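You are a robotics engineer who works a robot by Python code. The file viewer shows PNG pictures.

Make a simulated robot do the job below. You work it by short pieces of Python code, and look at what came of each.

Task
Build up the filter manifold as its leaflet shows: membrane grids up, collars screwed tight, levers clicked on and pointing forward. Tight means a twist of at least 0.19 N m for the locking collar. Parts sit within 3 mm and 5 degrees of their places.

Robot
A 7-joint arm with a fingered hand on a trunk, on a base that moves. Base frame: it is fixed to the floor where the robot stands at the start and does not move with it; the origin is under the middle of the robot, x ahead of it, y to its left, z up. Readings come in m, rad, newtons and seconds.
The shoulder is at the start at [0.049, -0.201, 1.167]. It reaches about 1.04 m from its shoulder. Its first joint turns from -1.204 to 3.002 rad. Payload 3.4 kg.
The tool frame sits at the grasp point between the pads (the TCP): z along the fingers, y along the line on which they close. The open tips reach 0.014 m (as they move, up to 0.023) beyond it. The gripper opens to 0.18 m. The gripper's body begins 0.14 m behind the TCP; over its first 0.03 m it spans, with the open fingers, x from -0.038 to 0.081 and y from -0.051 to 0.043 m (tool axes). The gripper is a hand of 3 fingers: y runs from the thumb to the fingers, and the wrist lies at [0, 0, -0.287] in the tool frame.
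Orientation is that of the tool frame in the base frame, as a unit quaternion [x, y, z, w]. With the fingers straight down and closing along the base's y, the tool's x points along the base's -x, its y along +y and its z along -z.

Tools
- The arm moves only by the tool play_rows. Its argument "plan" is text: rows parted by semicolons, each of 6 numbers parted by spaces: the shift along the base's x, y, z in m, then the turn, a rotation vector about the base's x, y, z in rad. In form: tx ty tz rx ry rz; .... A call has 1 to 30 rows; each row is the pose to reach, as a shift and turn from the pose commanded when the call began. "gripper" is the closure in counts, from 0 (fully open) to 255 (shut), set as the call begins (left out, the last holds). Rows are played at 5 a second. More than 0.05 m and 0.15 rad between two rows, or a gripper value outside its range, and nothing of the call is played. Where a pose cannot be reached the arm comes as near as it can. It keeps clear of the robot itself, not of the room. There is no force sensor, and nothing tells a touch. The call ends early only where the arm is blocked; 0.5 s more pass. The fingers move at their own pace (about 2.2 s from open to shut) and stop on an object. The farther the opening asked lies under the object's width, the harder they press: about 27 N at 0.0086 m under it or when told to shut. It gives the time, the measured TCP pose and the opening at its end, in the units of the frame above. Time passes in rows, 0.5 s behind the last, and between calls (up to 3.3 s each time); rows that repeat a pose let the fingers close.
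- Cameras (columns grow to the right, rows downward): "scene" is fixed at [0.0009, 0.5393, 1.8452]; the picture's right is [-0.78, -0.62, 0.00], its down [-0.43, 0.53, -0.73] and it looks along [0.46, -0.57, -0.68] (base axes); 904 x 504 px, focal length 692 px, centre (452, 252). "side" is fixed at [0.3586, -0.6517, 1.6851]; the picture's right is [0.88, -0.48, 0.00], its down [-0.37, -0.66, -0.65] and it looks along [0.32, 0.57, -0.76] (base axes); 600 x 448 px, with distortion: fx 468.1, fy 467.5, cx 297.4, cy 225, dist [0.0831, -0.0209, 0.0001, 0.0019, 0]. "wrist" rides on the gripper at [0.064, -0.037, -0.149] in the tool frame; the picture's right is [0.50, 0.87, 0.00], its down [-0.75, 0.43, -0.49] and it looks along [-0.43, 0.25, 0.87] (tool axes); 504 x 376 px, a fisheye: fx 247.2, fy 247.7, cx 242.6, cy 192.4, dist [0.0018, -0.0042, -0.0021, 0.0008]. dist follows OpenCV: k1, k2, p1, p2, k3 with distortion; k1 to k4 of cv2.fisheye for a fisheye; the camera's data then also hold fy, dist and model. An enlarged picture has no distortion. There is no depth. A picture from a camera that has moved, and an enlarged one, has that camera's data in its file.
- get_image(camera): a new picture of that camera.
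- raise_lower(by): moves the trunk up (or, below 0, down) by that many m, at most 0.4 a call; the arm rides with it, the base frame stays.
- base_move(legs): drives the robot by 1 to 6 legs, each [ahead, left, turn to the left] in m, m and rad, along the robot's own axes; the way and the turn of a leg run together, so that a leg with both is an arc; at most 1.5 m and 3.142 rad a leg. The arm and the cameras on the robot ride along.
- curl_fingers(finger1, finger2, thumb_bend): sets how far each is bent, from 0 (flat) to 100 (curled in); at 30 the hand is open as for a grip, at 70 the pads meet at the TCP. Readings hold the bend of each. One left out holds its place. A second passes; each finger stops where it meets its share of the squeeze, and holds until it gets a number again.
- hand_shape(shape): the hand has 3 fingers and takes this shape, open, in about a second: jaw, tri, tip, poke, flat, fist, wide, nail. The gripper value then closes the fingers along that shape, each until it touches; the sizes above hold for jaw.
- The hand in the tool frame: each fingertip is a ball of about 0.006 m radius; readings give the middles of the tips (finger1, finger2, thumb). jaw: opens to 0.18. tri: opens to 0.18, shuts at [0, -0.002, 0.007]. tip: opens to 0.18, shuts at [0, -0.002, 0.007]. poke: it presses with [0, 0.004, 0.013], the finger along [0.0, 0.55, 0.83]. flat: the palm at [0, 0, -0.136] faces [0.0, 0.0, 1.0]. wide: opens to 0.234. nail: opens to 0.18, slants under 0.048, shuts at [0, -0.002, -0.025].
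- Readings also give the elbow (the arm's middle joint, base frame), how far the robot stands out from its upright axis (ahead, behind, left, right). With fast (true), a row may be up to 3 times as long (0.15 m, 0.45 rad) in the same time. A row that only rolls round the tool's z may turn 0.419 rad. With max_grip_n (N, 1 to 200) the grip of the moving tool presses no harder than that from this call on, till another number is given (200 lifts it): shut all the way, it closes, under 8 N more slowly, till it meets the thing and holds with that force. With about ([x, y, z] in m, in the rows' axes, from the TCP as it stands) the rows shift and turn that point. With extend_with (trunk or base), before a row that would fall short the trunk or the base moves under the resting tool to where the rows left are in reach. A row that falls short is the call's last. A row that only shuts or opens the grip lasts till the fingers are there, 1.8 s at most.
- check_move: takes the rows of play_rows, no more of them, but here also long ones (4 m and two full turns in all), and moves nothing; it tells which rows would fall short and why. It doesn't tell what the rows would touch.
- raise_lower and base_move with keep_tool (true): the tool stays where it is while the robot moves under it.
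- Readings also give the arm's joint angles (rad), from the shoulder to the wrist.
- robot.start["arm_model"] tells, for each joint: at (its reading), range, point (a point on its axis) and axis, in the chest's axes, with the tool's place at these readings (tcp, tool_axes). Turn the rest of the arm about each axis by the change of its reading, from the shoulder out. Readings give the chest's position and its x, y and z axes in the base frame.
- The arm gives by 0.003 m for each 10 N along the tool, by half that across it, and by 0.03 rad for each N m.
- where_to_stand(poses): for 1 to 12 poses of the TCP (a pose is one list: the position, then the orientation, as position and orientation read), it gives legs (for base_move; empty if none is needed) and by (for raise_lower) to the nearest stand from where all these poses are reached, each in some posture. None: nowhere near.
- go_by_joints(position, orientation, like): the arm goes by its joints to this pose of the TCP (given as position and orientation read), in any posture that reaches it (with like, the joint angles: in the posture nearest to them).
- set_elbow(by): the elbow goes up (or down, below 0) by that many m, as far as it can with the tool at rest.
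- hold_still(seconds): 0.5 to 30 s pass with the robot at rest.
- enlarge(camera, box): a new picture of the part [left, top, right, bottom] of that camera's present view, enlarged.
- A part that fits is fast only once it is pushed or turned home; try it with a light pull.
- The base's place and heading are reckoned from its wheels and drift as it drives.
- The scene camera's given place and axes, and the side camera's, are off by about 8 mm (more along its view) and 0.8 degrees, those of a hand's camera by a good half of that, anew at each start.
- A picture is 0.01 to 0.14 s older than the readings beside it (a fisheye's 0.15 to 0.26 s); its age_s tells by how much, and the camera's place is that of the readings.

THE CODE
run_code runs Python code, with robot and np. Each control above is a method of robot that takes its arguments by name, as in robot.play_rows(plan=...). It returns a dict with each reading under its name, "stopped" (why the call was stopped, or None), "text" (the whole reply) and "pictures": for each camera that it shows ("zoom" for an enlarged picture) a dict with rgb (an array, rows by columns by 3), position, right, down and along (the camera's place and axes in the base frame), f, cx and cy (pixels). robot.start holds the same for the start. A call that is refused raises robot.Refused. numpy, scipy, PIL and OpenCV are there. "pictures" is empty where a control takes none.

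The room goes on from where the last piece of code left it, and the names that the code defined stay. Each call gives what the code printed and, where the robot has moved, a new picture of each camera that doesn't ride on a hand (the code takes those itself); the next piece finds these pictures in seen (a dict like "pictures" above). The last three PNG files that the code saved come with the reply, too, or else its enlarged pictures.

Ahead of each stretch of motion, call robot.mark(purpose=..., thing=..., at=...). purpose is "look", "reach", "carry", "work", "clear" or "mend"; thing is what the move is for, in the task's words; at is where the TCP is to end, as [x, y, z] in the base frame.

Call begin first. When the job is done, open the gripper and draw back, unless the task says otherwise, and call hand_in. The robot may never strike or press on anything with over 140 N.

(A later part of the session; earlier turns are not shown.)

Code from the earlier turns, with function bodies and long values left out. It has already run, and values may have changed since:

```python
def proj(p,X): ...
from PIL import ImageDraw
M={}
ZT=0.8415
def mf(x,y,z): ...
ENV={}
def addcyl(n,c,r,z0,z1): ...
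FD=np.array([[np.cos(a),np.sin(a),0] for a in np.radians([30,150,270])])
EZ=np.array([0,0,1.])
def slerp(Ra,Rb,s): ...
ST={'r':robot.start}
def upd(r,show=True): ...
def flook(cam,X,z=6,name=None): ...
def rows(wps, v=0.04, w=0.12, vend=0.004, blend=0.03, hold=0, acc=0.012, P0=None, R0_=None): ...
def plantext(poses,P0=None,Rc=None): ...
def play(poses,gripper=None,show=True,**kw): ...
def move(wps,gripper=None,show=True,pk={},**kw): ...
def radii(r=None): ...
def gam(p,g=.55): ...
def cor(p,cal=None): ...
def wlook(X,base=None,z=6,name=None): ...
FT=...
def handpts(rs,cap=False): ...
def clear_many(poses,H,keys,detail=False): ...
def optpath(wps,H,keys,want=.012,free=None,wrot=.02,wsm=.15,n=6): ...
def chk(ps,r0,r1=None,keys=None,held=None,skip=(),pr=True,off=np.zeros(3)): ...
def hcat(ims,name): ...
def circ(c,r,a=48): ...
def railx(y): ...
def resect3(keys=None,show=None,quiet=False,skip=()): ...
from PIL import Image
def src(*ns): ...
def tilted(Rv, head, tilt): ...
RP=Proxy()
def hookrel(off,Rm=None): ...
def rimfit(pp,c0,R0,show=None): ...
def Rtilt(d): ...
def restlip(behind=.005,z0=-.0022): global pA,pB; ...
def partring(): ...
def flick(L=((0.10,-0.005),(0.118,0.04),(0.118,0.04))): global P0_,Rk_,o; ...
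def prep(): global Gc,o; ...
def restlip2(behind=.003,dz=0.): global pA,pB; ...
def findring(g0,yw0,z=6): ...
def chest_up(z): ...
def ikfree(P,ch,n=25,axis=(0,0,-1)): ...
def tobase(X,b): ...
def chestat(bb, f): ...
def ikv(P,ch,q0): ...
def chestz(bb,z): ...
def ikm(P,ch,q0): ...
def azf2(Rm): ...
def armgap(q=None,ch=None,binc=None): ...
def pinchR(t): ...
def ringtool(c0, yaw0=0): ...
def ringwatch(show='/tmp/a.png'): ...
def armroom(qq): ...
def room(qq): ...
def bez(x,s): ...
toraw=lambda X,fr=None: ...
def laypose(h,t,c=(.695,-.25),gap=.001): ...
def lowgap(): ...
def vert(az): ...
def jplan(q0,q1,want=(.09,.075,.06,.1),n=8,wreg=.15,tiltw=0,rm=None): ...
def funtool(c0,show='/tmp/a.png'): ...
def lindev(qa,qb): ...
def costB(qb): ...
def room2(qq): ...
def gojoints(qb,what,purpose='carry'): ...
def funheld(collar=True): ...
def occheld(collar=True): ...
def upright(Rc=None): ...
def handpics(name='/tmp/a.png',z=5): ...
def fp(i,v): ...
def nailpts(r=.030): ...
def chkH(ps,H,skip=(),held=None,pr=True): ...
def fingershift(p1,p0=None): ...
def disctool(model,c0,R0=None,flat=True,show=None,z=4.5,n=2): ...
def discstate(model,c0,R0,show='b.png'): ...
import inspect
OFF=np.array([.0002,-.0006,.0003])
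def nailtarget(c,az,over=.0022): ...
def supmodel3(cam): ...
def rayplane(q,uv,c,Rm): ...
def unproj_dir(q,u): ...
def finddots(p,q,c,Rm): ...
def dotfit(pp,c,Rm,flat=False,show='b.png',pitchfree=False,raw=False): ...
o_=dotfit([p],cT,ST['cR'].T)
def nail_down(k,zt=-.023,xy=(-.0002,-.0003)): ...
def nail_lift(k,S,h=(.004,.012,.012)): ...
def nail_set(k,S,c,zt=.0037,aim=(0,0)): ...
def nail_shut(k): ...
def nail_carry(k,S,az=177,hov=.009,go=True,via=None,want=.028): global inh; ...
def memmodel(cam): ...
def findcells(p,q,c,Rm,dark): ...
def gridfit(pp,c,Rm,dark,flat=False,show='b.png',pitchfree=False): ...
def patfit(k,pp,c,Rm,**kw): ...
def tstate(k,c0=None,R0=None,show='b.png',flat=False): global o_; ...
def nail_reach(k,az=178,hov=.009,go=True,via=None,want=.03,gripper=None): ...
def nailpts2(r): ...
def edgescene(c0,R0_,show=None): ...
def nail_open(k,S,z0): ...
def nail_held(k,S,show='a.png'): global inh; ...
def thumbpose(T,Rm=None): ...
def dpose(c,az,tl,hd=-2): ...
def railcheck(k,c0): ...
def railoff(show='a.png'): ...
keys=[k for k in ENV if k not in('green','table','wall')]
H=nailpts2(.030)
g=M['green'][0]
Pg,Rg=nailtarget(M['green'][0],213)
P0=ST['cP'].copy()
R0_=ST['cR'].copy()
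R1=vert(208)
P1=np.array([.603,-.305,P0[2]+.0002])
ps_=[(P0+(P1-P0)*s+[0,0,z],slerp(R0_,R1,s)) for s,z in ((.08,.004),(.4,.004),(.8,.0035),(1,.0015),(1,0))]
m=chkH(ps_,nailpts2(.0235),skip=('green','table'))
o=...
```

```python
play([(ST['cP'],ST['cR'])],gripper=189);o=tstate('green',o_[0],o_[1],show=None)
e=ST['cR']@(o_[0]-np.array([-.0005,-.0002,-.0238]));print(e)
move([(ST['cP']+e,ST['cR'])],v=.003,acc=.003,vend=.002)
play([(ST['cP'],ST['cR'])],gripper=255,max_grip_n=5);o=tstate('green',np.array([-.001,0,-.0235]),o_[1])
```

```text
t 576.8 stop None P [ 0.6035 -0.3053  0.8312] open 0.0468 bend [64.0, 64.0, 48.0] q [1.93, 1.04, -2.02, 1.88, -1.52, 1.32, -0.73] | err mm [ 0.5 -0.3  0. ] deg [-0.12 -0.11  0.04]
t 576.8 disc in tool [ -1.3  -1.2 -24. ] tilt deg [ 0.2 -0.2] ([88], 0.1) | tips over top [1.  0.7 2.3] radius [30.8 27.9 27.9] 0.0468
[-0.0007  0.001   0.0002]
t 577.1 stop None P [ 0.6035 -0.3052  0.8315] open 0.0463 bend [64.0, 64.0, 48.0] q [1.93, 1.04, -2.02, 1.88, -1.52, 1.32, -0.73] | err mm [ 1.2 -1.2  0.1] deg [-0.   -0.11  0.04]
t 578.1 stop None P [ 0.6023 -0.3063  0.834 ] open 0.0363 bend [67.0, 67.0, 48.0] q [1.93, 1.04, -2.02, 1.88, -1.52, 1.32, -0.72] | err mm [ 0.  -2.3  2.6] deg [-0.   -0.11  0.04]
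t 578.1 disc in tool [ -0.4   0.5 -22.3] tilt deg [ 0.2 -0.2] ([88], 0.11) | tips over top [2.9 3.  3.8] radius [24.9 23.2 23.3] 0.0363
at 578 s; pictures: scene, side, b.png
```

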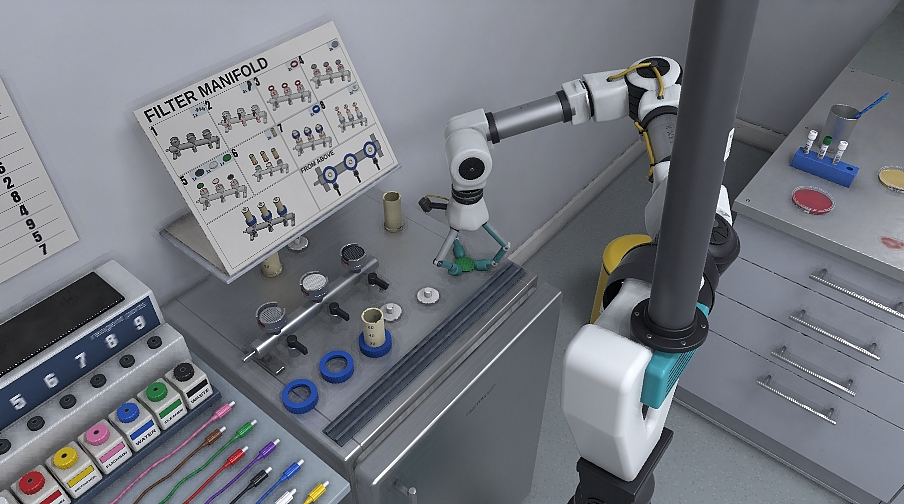

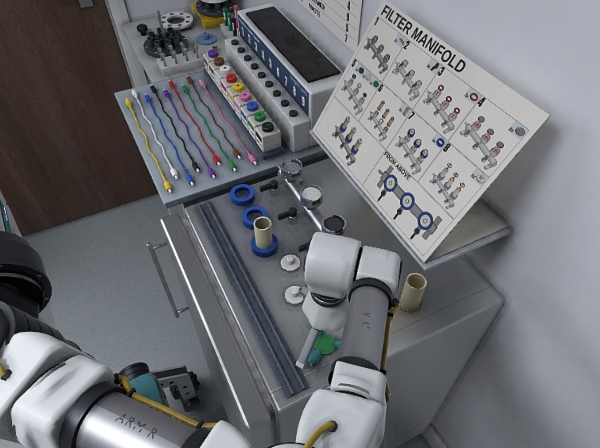

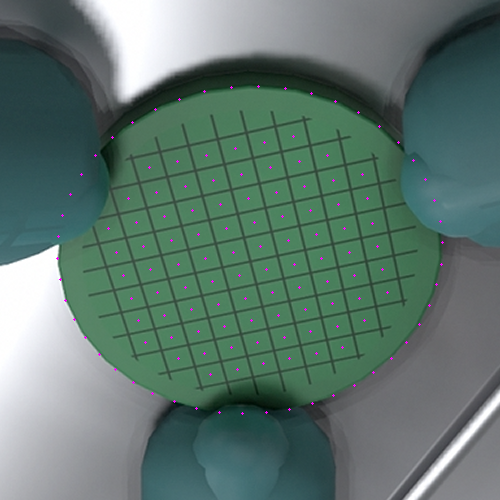

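```python
yy=-.298;xr=railx(yy)+.0015
ps_=[dpose([x,y,.8541+z],208,0) for x,y,z in ((.590,-.304,.011),(.560,-.302,.020),(.529,-.299,.019),(xr+.001,yy,.016),(xr,yy,.0128))]
m=chkH(ps_,nailpts2(.0235),skip=('green','table'));r=RP.check_move(plan=plantext(ps_))['text'].split('\n')[0];print(r)
if r.startswith('every') and m[0]>0:
    RP.mark(purpose='carry',thing='green membrane onto the rails',at=[float(v) for v in ps_[-1][0]]);play(ps_)
    play([(ST['cP'],ST['cR'])],gripper=187)
    o=tstate('green',np.array([-.001,-.0005,-.0225]));railoff()
```

```text
14 rail f1b | 12 rail f1c | 6 rail f2c | 4 rail f2c | 2 rail f2c
every row is in reach
t 579.6 stop None P [ 0.5154 -0.2995  0.8452] open 0.0364 bend [67.0, 68.0, 48.0] q [2.01, 1.16, -2.05, 2.16, -1.55, 1.37, -0.57] | err mm [ 0.9 -1.9  1.1] deg [0.01 0.34 0.04]
t 580.8 stop None P [ 0.5152 -0.2996  0.8449] open 0.0477 bend [64.0, 64.0, 48.0] q [2.01, 1.16, -2.05, 2.16, -1.55, 1.37, -0.57] | err mm [ 0.7 -2.   0.8] deg [ 0.01  0.34 -0.08]
t 580.8 disc in tool [ -0.3  -0.6 -22.3] tilt deg [-0.3 -0.1] ([88], 0.1) | tips over top [2.5 3.2 2.1] radius [31.5 30.4 29.4] 0.0477
at 581 s; pictures: scene, side, b.png, a.png
```

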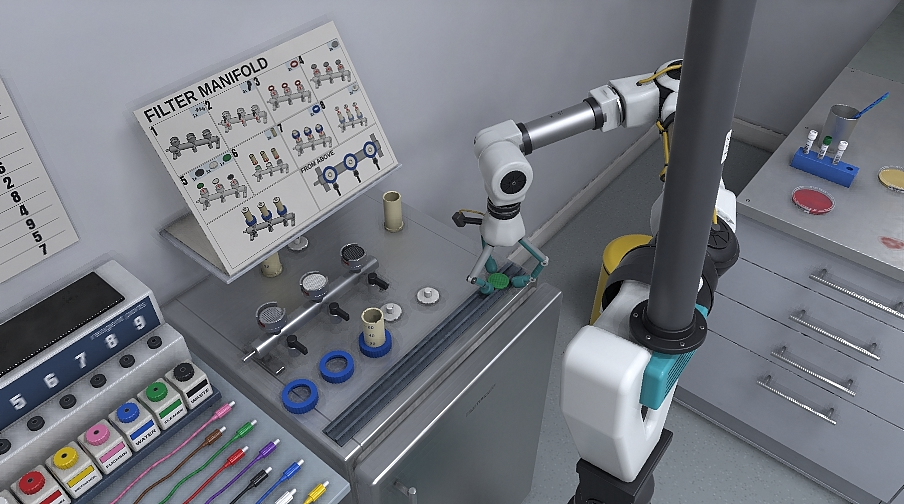

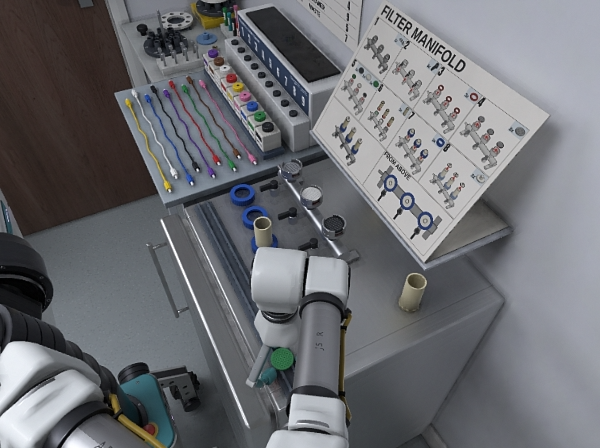

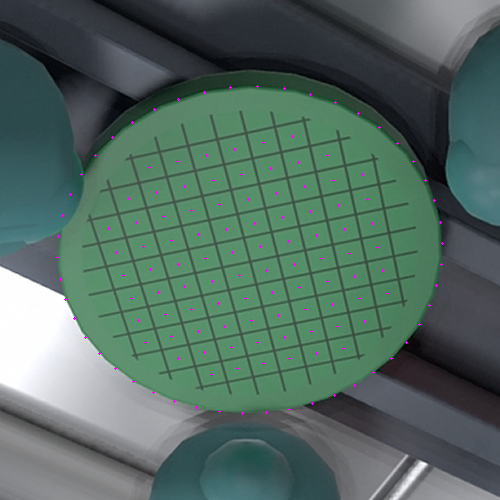

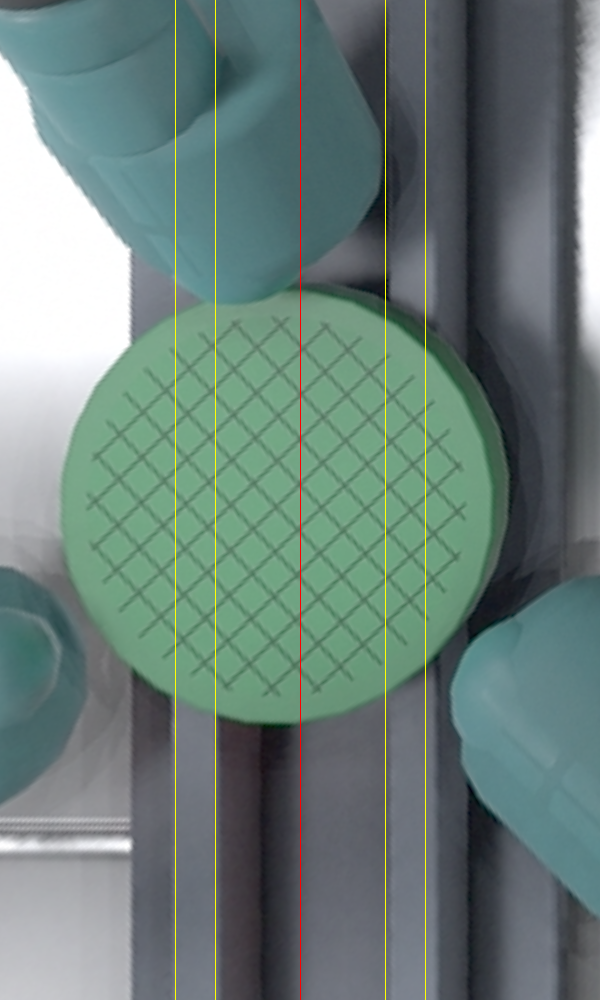

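```python
M['green']=(np.array([xr-.001,yy,.8669]),.02115);addcyl('green',M['green'][0],.02115,.8628,.867)
o=nail_down('green',zt=-.0273,xy=(-.0003,-.0005))
if abs(o[0][2]+.0274)<.0008 and np.hypot(*o[0][:2])<.002:
    o=nail_shut('green');print(ST['r']['fingertips'])
    if .038<ST['r']['opening']<.042:
        o=nail_lift('green','L',h=(.004,.010,.010,.010))
        P0=ST['cP'];R0_=ST['cR'];Rt=vert(177)
        viaG=[(P0+[0,0,.016],R0_),(np.array([.57,-.23,.935]),slerp(R0_,Rt,.4)),(np.array([.645,-.10,.97]),slerp(R0_,Rt,.8)),(np.array([.70,.03,.968]),Rt)]
        nail_carry('green','L',hov=.0155,go=False,want=.026,via=viaG)
```

```text
t 581.8 stop None P [ 0.5154 -0.298   0.8397] open 0.0479 bend [64.0, 64.0, 48.0] q [2.0, 1.16, -2.05, 2.16, -1.56, 1.36, -0.56] | err mm [ 1.  -0.5  0.6] deg [ 0.01  0.34 -0.08]
t 581.8 disc in tool [ -0.7  -1.  -27.4] tilt deg [-0.3 -0.1] ([88], 0.11) | tips over top [-2.6 -1.8 -3. ] radius [32.  30.4 29. ] 0.0479
t 582.8 stop None P [ 0.5154 -0.2979  0.8397] open 0.039 bend [66.0, 66.0, 48.0] q [2.0, 1.16, -2.05, 2.16, -1.56, 1.36, -0.56] | err mm [ 1.  -0.4  0.6] deg [ 0.01  0.34 -0.08]
t 582.8 disc in tool [ -1.    1.  -28.1] tilt deg [ 0.1 -0.7] ([88], 0.12) | tips over top [-2.6 -1.7 -3.5] radius [26.4 24.6 25.9] 0.039
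[[0.0224, 0.0132, -0.0253], [-0.0222, 0.0133, -0.0263], [0.0003, -0.025, -0.0249]]
t 583.8 stop None P [ 0.5155 -0.2991  0.8491] open 0.0381 bend [66.0, 66.0, 48.0] q [2.01, 1.17, -2.04, 2.16, -1.54, 1.38, -0.57] | err mm [ 1.1 -1.6 -0. ] deg [-0.11  0.23 -0.08]
t 583.8 disc in tool [ -0.9   0.9 -28.2] tilt deg [-1.  -0.2] ([88], 0.11) | tips over top [-3.3 -3.  -3.5] radius [26.3 23.7 25.9] 0.0381
11 rail f2c | 21 rail f2c | 30 rail f2c | 42 rail f1c | 52 lid2 f2c | 54 lid2 f2c | 62 lid2 f0c | 49 levR f2c | 47 levR f0c | 43 cupR f0b | 42 cupR f0b | 47 cupR f0b | 42 cupM f0c | 40 cupM f0c | 39 cupM f0c | 30 cupL f2c | 21 cupL f2c | 14 cupL f2c | 6 cupL f2c | 3 cupL f2c | 3 cupL f2c | 3 cupL f2c
every row is in reach
[[ 0.514 -0.298  0.865]
 [ 0.587 -0.173  0.922]
 [ 0.652 -0.061  0.964]
 [ 0.704  0.027  0.978]
 [ 0.735  0.079  0.948]
 [ 0.737  0.082  0.938]] [np.float64(-152.0), np.float64(-160.0), np.float64(-168.0), np.float64(-175.0), np.float64(177.0), np.float64(177.0)]
at 584 s; pictures: scene, side, b.png
```

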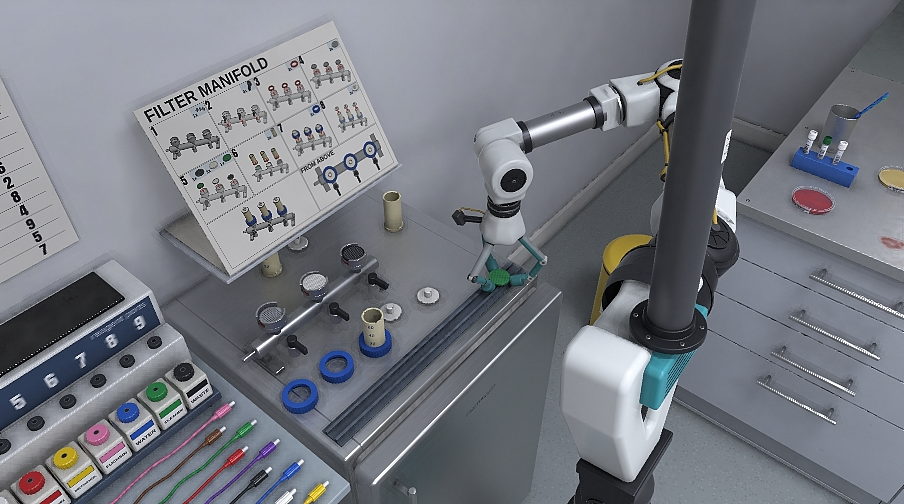

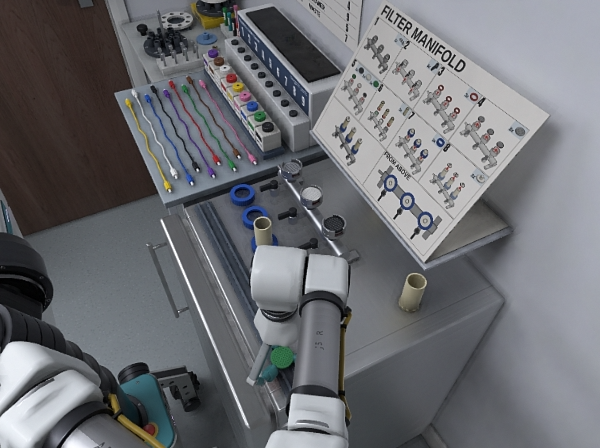

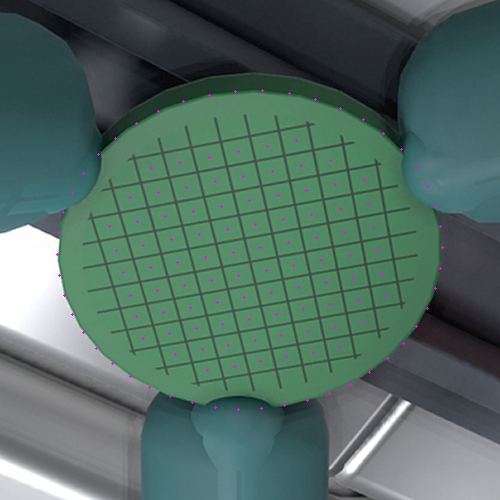

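```python
c=nail_carry('green','L',hov=.0155,want=.026,via=viaG)
if ST['ok']: c=nail_set('green','L',c,zt=.0105,aim=(-.0004,0.0002))
```

```text
11 rail f2c | 21 rail f2c | 30 rail f2c | 42 rail f1c | 52 lid2 f2c | 54 lid2 f2c | 62 lid2 f0c | 49 levR f2c | 47 levR f0c | 43 cupR f0b | 42 cupR f0b | 47 cupR f0b | 42 cupM f0c | 40 cupM f0c | 39 cupM f0c | 30 cupL f2c | 21 cupL f2c | 14 cupL f2c | 6 cupL f2c | 3 cupL f2c | 3 cupL f2c | 3 cupL f2c
every row is in reach
t 588.3 stop None P [0.7387 0.0811 0.939 ] open 0.0384 bend [66.0, 66.0, 48.0] q [1.93, -0.01, -1.89, 0.94, -1.16, 1.47, -0.1] | err mm [ 1.9 -1.3  0.7] deg [ 0.27 -0.17  0.27]
t 588.3 disc in tool [ -0.7   1.2 -28.5] tilt deg [ 0.9 -0.8] ([88], 0.11) | tips over top [-3.  -3.7 -3.8] radius [26.1 23.8 26.2] 0.0384
resect 0.56 ['cupR 51/68', 'cupL 21/34', 'cupM 23/38', 'lid2 0/29'] true-cmd mm [ 0.4 -0.3  1.2] deg [ 0.09 -0.03  0.22] true-read [-1.4  1.   0.5]
wrist [-0.1 -0.  16. ] scene [-0.2  0.3 16. ] dz -0.6 (40, 0.95) tilt [ 0.9 -0.8]
t 589.4 stop None P [0.7376 0.0811 0.9341] open 0.0384 bend [66.0, 66.0, 48.0] q [1.92, -0.01, -1.89, 0.95, -1.16, 1.46, -0.1] | err mm [ 1.  -1.4  1.3] deg [ 0.27 -0.17  0.27]
t 589.4 disc in tool [ -0.7   1.2 -28.3] tilt deg [-0.1 -0.7] ([88], 0.11) | tips over top [-3.1 -3.1 -3.8] radius [26.  23.9 26.1] 0.0384
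resect 0.49 ['cupR 51/68', 'cupL 17/34', 'cupM 16/36', 'lid2 0/33'] true-cmd mm [ 0.7 -0.3  0.5] deg [ 0.21 -0.09  0.17] true-read [-0.3  1.1 -0.9]
wrist [-0.1 -0.   9.6] scene [-0.3 -0.1  9.6] dz -0.5 (39, 0.97) tilt [-0.2 -0.9]
at 589 s; pictures: scene, side, a.png, b.png
```

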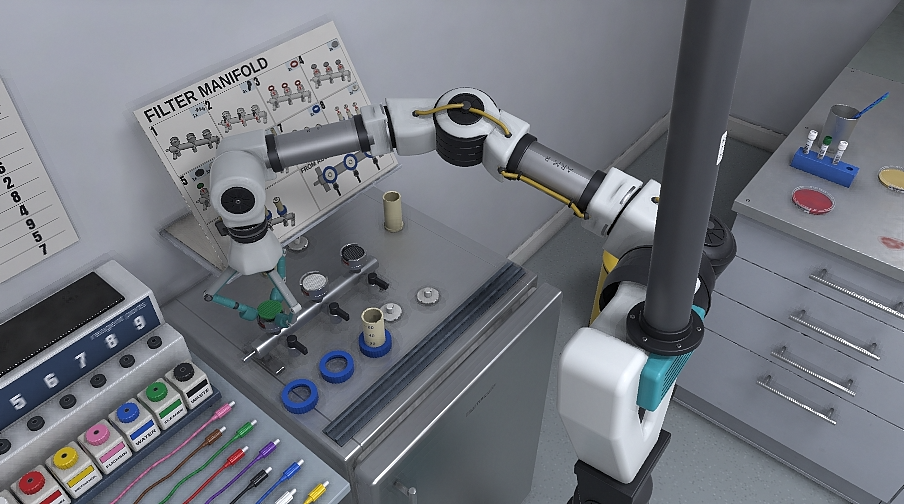

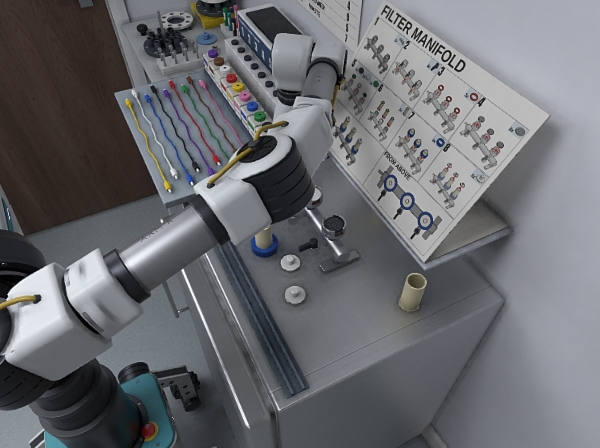

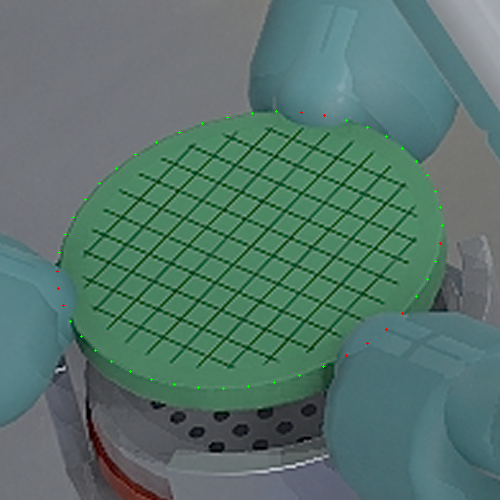

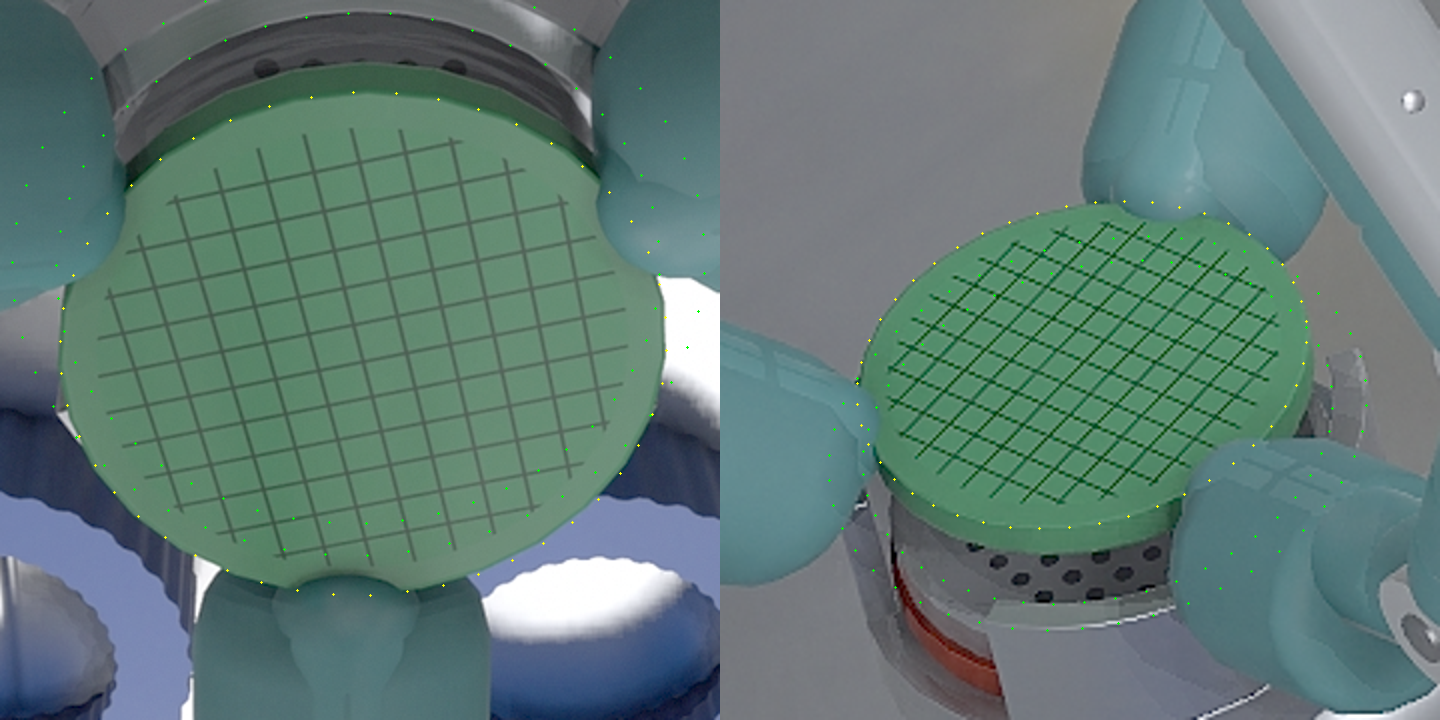

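```python
nail_open('green','L',-.0037)
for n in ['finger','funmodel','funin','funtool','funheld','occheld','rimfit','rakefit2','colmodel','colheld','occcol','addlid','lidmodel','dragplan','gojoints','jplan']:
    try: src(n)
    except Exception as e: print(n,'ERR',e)
```

```text
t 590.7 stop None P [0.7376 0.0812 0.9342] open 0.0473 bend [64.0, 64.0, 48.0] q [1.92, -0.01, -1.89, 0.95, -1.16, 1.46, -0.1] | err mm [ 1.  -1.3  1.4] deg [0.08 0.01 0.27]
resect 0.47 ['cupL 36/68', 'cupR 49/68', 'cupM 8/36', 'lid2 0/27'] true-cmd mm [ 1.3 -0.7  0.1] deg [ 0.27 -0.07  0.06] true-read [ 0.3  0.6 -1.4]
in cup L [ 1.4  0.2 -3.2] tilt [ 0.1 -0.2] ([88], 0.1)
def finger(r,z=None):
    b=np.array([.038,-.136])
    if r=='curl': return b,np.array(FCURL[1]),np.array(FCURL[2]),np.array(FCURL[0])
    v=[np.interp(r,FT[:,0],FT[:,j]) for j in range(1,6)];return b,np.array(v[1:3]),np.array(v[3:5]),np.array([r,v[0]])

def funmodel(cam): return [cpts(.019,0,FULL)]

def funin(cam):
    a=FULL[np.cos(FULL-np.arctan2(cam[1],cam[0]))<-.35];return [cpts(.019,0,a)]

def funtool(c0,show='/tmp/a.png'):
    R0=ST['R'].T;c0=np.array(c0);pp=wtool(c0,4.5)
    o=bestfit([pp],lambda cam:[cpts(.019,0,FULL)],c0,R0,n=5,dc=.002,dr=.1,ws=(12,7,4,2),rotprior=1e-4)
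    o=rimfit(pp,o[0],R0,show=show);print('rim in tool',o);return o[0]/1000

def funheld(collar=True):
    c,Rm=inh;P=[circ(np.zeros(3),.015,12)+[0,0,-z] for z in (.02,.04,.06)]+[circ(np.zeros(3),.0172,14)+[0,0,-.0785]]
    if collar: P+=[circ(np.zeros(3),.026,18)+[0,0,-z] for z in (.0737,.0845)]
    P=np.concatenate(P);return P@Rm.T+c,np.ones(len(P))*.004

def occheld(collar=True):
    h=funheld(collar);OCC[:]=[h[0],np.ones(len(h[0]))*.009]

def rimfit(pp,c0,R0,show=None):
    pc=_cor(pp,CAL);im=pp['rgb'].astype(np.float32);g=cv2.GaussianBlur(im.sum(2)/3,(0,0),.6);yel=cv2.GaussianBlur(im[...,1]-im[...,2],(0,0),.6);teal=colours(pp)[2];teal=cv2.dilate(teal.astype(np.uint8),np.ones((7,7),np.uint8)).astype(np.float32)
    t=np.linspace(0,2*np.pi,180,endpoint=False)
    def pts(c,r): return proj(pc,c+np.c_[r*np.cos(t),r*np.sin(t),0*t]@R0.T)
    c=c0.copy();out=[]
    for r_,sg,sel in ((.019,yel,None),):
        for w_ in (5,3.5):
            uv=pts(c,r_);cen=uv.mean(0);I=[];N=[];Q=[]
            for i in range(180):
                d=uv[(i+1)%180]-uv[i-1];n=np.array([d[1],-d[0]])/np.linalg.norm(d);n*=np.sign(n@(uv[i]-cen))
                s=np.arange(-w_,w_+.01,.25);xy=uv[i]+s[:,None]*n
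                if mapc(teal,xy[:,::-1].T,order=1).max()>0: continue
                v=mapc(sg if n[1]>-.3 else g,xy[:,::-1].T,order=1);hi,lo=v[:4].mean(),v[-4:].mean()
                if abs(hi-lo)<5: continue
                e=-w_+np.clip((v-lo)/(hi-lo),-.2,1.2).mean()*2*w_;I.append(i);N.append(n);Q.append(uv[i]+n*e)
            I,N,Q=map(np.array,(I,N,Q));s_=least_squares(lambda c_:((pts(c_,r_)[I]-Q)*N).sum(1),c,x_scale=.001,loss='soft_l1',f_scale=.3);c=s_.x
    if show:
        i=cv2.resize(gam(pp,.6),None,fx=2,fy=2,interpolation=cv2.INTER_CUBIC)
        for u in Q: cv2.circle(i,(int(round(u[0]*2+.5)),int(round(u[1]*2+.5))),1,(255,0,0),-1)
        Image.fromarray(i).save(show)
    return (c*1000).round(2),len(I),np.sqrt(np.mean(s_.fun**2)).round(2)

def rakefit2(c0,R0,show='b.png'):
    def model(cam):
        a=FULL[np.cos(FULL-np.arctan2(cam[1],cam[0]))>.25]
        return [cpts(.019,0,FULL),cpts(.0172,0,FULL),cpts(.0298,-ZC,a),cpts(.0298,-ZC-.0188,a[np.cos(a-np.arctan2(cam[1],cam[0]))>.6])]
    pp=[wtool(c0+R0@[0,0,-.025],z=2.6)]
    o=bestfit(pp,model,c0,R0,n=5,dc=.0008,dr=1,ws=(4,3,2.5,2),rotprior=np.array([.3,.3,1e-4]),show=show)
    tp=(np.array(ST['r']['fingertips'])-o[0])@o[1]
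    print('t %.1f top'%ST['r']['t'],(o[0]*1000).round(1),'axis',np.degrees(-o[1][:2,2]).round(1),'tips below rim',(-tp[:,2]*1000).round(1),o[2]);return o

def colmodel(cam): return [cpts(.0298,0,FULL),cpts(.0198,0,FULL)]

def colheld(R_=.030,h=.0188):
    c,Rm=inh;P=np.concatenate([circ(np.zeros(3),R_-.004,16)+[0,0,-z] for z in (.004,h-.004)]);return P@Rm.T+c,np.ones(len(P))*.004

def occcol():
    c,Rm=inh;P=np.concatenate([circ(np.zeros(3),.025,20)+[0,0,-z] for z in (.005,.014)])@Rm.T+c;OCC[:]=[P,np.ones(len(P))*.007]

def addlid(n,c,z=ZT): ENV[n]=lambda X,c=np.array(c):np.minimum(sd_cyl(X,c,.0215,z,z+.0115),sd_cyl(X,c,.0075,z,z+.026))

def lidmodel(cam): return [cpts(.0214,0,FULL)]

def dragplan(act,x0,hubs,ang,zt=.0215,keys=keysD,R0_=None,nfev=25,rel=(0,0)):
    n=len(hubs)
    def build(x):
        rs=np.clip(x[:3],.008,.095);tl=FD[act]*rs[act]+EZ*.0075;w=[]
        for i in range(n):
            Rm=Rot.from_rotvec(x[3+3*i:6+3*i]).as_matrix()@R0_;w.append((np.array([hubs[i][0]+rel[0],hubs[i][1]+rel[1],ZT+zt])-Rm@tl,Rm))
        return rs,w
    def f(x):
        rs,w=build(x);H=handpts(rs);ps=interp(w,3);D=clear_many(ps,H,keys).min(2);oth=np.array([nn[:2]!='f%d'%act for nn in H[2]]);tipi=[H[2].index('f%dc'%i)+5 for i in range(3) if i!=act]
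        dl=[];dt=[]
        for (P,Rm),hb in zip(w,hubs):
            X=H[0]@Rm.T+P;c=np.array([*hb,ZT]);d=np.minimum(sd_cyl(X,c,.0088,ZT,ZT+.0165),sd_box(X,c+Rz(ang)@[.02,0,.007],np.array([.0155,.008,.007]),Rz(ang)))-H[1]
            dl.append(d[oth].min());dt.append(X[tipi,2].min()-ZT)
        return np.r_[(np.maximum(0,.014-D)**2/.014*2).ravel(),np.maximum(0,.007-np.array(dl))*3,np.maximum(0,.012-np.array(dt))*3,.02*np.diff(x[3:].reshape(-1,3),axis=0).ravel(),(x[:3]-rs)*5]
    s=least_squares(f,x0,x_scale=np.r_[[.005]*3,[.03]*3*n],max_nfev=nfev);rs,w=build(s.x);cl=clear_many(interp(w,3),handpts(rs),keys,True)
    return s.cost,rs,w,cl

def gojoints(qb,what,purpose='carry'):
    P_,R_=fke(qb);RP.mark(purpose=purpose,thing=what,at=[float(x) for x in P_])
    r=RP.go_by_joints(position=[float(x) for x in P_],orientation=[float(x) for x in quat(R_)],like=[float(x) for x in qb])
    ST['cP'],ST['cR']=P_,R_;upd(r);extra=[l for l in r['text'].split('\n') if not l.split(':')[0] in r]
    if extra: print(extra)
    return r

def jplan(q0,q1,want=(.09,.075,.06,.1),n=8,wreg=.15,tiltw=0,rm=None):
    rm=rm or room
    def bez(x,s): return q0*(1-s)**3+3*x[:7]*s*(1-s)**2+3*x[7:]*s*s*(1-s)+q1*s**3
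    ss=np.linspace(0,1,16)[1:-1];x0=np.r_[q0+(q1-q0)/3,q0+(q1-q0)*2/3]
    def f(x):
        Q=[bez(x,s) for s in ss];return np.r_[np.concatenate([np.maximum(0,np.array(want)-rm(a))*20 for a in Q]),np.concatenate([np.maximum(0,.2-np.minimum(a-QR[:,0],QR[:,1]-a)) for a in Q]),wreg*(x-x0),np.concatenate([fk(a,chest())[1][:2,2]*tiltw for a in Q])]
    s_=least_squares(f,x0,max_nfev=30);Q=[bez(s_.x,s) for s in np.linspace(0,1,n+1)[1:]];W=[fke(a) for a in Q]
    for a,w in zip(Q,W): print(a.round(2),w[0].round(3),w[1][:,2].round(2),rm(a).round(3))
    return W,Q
at 591 s; pictures: scene, side, a.png, c.png
```

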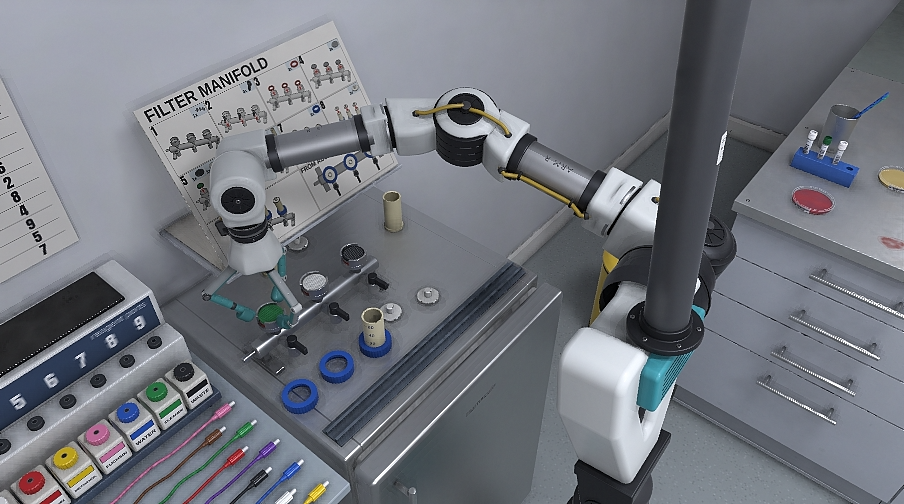

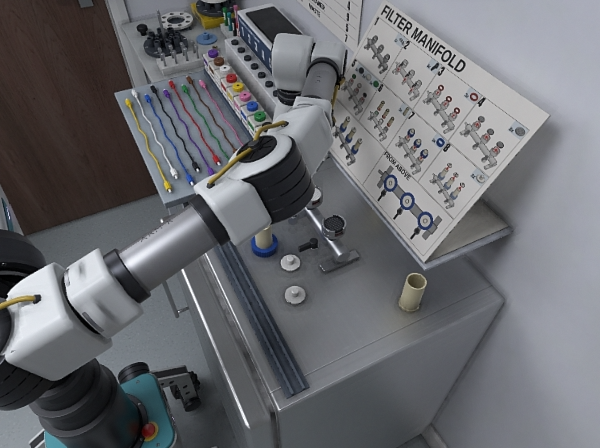

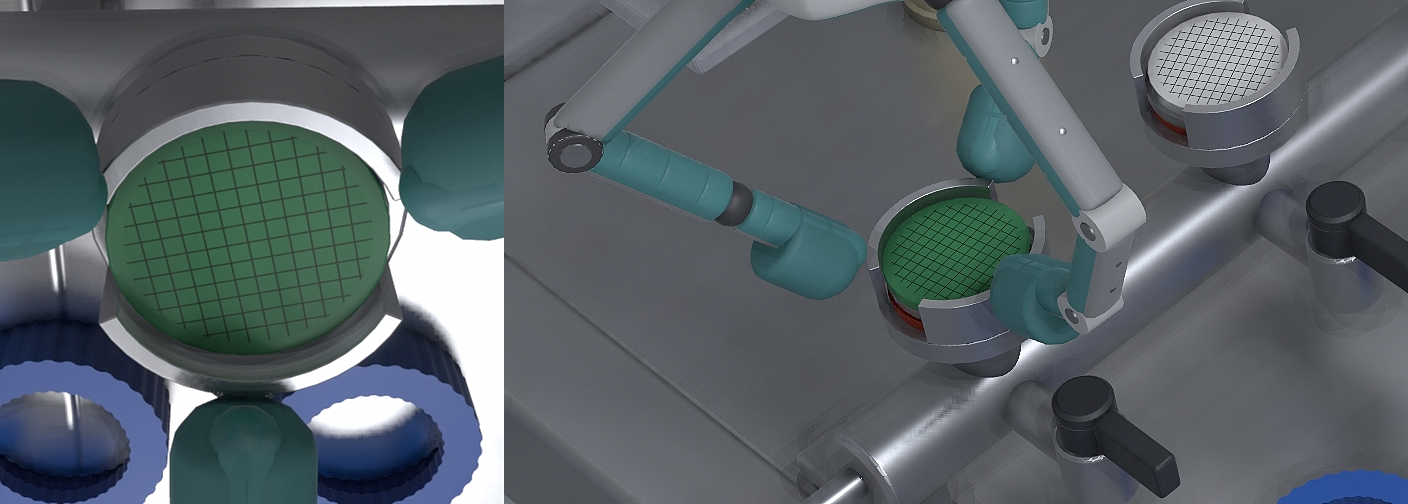

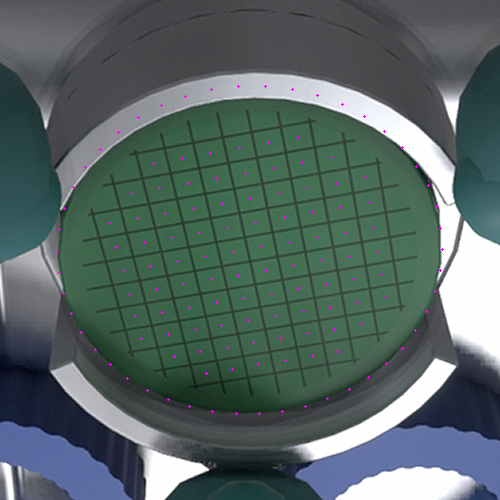

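```python
ENV.pop('green',None)
import itertools
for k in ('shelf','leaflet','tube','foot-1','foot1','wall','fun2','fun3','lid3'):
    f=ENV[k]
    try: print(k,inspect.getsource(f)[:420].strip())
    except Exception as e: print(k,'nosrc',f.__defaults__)
print(FT)
def cylradii(P,Rm,c,rad):
    # finger radii that put the balls at distance rad from the vertical axis through c
    rs=[]
    for i in range(3):
        a=(P+Rm@(EZ*.0075)-c)[:2];b=(Rm@FD[i])[:2];A,B,C_=b@b,2*a@b,a@a-rad*rad;D=B*B-4*A*C_
        if D<0: return None
        rs.append((-B+np.sqrt(D))/(2*A))
    return np.array(rs)
def tiltgrip(c,az,hd,tl,top=.009):
    Rm=tilted(vert(az),hd,tl);P=np.array(c)-Rm@(EZ*.0075);rs=cylradii(P,Rm,c,.025)
    z=[(P+Rm@(FD[i]*rs[i]+EZ*.0075))[2] for i in range(3)];P=P+[0,0,c[2]-top-max(z)];return P,Rm,rs
c2=M['fun2'][0];keys=[k for k in ENV if k not in('fun2',)]
for tl in (15,20,25,30,35):
    res=[]
    for hd in range(180,290,10):
        for az in range(0,360,10):
            P,Rm,rs=tiltgrip(c2,az,hd,tl);m=clear_many([(P,Rm)],handpts(rs+.005),['shelf','leaflet'],True)[0];res.append((m,hd,az))
    res.sort(key=lambda r:-r[0][0]);print(tl,res[:5])
```

```text
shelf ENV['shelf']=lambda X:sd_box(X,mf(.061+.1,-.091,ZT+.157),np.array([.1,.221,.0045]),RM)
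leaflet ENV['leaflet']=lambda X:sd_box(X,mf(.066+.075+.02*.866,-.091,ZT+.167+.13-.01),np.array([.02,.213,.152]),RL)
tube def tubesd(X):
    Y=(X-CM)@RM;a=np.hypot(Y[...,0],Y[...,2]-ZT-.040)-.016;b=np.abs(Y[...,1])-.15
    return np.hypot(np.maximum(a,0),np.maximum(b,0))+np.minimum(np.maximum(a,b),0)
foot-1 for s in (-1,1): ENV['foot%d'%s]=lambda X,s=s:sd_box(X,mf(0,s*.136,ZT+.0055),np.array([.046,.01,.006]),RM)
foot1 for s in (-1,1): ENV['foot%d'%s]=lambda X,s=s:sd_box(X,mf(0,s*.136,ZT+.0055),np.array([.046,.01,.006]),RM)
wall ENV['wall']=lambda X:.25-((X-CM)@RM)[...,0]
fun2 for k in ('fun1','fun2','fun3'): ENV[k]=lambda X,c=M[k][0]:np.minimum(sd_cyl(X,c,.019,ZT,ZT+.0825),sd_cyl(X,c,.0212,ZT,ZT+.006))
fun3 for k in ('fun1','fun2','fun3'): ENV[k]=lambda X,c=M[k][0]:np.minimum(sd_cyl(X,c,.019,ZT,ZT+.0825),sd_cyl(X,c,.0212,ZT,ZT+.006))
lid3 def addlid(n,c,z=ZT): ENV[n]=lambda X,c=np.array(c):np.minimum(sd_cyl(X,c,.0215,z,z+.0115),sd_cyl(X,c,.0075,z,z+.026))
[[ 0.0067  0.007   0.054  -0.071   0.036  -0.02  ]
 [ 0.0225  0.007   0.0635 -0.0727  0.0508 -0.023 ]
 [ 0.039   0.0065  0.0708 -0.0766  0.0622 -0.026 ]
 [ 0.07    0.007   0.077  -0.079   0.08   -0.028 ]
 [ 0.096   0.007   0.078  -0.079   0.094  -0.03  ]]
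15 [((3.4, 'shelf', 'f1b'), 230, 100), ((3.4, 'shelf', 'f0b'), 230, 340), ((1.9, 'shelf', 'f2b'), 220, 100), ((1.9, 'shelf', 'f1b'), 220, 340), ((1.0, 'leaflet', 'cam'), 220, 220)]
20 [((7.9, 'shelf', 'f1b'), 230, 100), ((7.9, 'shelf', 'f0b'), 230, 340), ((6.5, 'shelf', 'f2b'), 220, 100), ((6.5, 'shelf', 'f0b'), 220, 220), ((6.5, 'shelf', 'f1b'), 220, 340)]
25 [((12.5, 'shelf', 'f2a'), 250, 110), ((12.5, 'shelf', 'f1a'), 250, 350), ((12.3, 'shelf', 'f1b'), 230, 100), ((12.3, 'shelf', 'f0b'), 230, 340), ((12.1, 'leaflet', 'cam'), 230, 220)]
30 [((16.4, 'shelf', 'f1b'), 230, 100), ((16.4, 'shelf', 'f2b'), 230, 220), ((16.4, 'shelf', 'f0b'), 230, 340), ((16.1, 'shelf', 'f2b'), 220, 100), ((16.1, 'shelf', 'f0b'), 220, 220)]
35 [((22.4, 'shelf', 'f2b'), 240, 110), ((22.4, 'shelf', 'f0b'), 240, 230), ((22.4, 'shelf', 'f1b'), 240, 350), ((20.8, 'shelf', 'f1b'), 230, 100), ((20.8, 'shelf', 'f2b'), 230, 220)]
at 591 s; pictures: none, as the robot has not moved
```

```python
Pg,Rg,rsg=tiltgrip(c2,222,228,24,top=.009);print(Pg,rsg,clear_many([(Pg,Rg)],handpts(rsg+.005),['shelf','leaflet'],True),clear_many([(Pg,Rg)],handpts(rsg+.005),['fun2'],True))
ax=-Rg[:,2];Pst=np.array([.665,-.30,.995])
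P0=ST['cP'];R0_=ST['cR']
w1=[(P0+[-.006,0,.018],R0_),(np.array([.665,-.03,.985]),slerp(R0_,Rg,.3)),(Pst,Rg)]
ps1=rows(w1,v=.045,w=.14);print(chkH(ps1,nailpts(.03)))
print('open at stop',clear_many([(Pst,Rg)],handpts([.096]*3),list(ENV),True))
Ph=Pg+ax*.030-OFF
w2=[(np.array([.70,-.345,.99]),Rg),(Ph+ax*.02+[-.012,-.008,-.002],Rg),(Ph,Rg)]
w2=optpath([(Pst,Rg)]+w2,handpts([.034]*3),['shelf','leaflet','fun2'],want=.015,free=[1,2],n=5,wrot=.3)[1:]
ps2=rows(w2,v=.02,acc=.006,hold=2,P0=Pst,R0_=Rg);print(chk(ps2,.096,.032));print(np.round([p for p,_ in w2],3))
print(RP.check_move(plan=plantext(ps1[1::2]+ps2+[(Pg,Rg)]))['text'])
```

```text
[ 0.7978 -0.3105  0.9239] [0.0253 0.0273 0.0257] [(11.9, 'shelf', 'f0b')] [(4.7, 'fun2', 'f2c')]
9 cupL f2c | 20 cupL f2c | 29 cupL f2c | 41 cupM f0c | 59 cupM f0c | 59 cupR f0c | 60 cupR f0c | 71 shelf f0b | 69 shelf f0b | 67 shelf f0b | 66 shelf f0b | 66 shelf f0b | 66 shelf f0b | 66 shelf f0b
(8.6, 'cupL', 'f2c')
open at stop [(21.9, 'shelf', 'f0c')]
22 shelf f0c | 22 shelf f0c | 18 shelf f0c | 14 shelf f0c | 14 shelf f0c | 13 shelf f0b | 14 shelf f0b | 13 shelf f0b | 12 shelf f0b | 11 shelf f0b | 10 shelf f0b | 10 shelf f0b | 10 shelf f0b
(10.5, 'shelf', 'f0b')
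[[ 0.704 -0.319  0.976]
 [ 0.746 -0.328  0.961]
 [ 0.789 -0.319  0.951]]
every row is in reach
fingertips at the last pose, as now bent (base frame): [[0.813, -0.313, 0.952], [0.765, -0.322, 0.934], [0.778, -0.275, 0.954]]
at 591 s; pictures: scene, side
```

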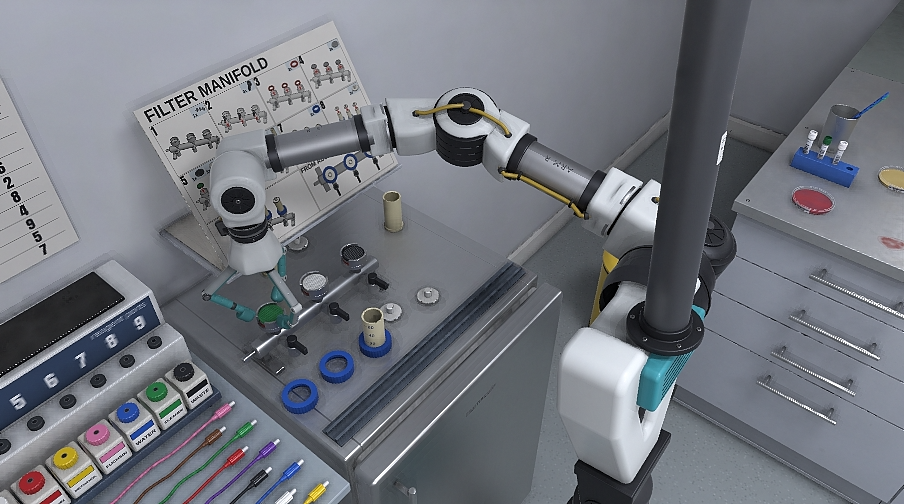

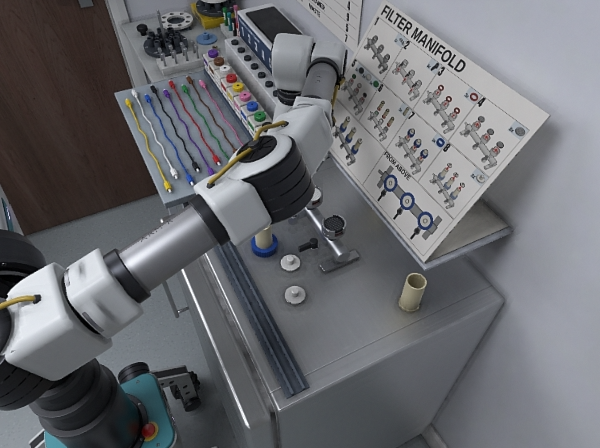

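```python
Pst=np.array([.685,-.375,.985])
w1=[(P0+[-.006,0,.018],R0_),(np.array([.67,-.05,.985]),slerp(R0_,Rg,.3)),(np.array([.665,-.28,.99]),slerp(R0_,Rg,.9)),(Pst,Rg)]
ps1=rows(w1,v=.045,w=.14);m=chkH(ps1,nailpts(.03),pr=False);print(m)
mo=clear_many([(Pst,Rg)],handpts([.096]*3),list(ENV),True);print('open at stop',mo)
r=RP.check_move(plan=plantext(ps1))['text'].split('\n')[0];print(r)
if m[0]>5 and mo[0][0]>15 and r.startswith('every'):
    RP.mark(purpose='reach',thing='funnel',at=[float(v) for v in Pg]);play(ps1,max_grip_n=200)
    upd(RP.hand_shape(shape='jaw'));print(radii())
    resect3()
    corner=np.array([mf(.061,-.312,ZT+.1615),mf(.061,-.312,ZT+.1525)]);print(corner)
    def marks(p,Xs,name,col=(255,0,0)):
        im=Image.fromarray(gam(p,.7));d=ImageDraw.Draw(im)
        for u,v in proj(cor(p),np.array(Xs)): d.ellipse([u-1.5,v-1.5,u+1.5,v+1.5],fill=col)
        return np.array(im)
    E=[mf(.061+a,-.312+b,ZT+z) for z in (.1615,.1525) for a,b in [(0,t) for t in np.arange(0,.06,.005)]+[(t,0) for t in np.arange(0,.06,.005)]]
    hcat([marks(wlook(corner[0],z=3),E,''),marks(wlook(c2,z=4),circ(c2,.019,24),''),marks(flook('side',corner[0],5),E,'')],'/tmp/a.png')
```

```text
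(8.4, 'cupL', 'f2c')
open at stop [(67.4, 'shelf', 'f0c')]
every row is in reach
t 594.3 stop None P [ 0.6854 -0.376   0.985 ] open 0.0475 bend [64.0, 64.0, 48.0] q [1.99, 1.32, -1.77, 1.71, -1.3, 1.3, -1.4] | err mm [ 0.4 -1.   0. ] deg [-0.08  0.25  0.01]
t 595.2 stop None P [ 0.6854 -0.376   0.9848] open 0.1796 bend [31.0, 31.0, 30.0] q [1.99, 1.32, -1.77, 1.71, -1.3, 1.3, -1.4] | err mm [ 0.4 -1.  -0.2] deg [-0.18  0.13 -0.02]
(array([0.0939, 0.0936, 0.0955]), array([0.0084, 0.0078, 0.008 ]))
resect 0.96 ['fun2 45/48', 'lid1 47/48'] true-cmd mm [-0.1  0.3 -0.4] deg [-0.15 -0.05 -0.03] true-read [-0.5  1.3 -0.2]
[[ 0.7838 -0.3325  1.0114]
 [ 0.7838 -0.3325  1.0024]]
at 595 s; pictures: scene, side, a.png
```

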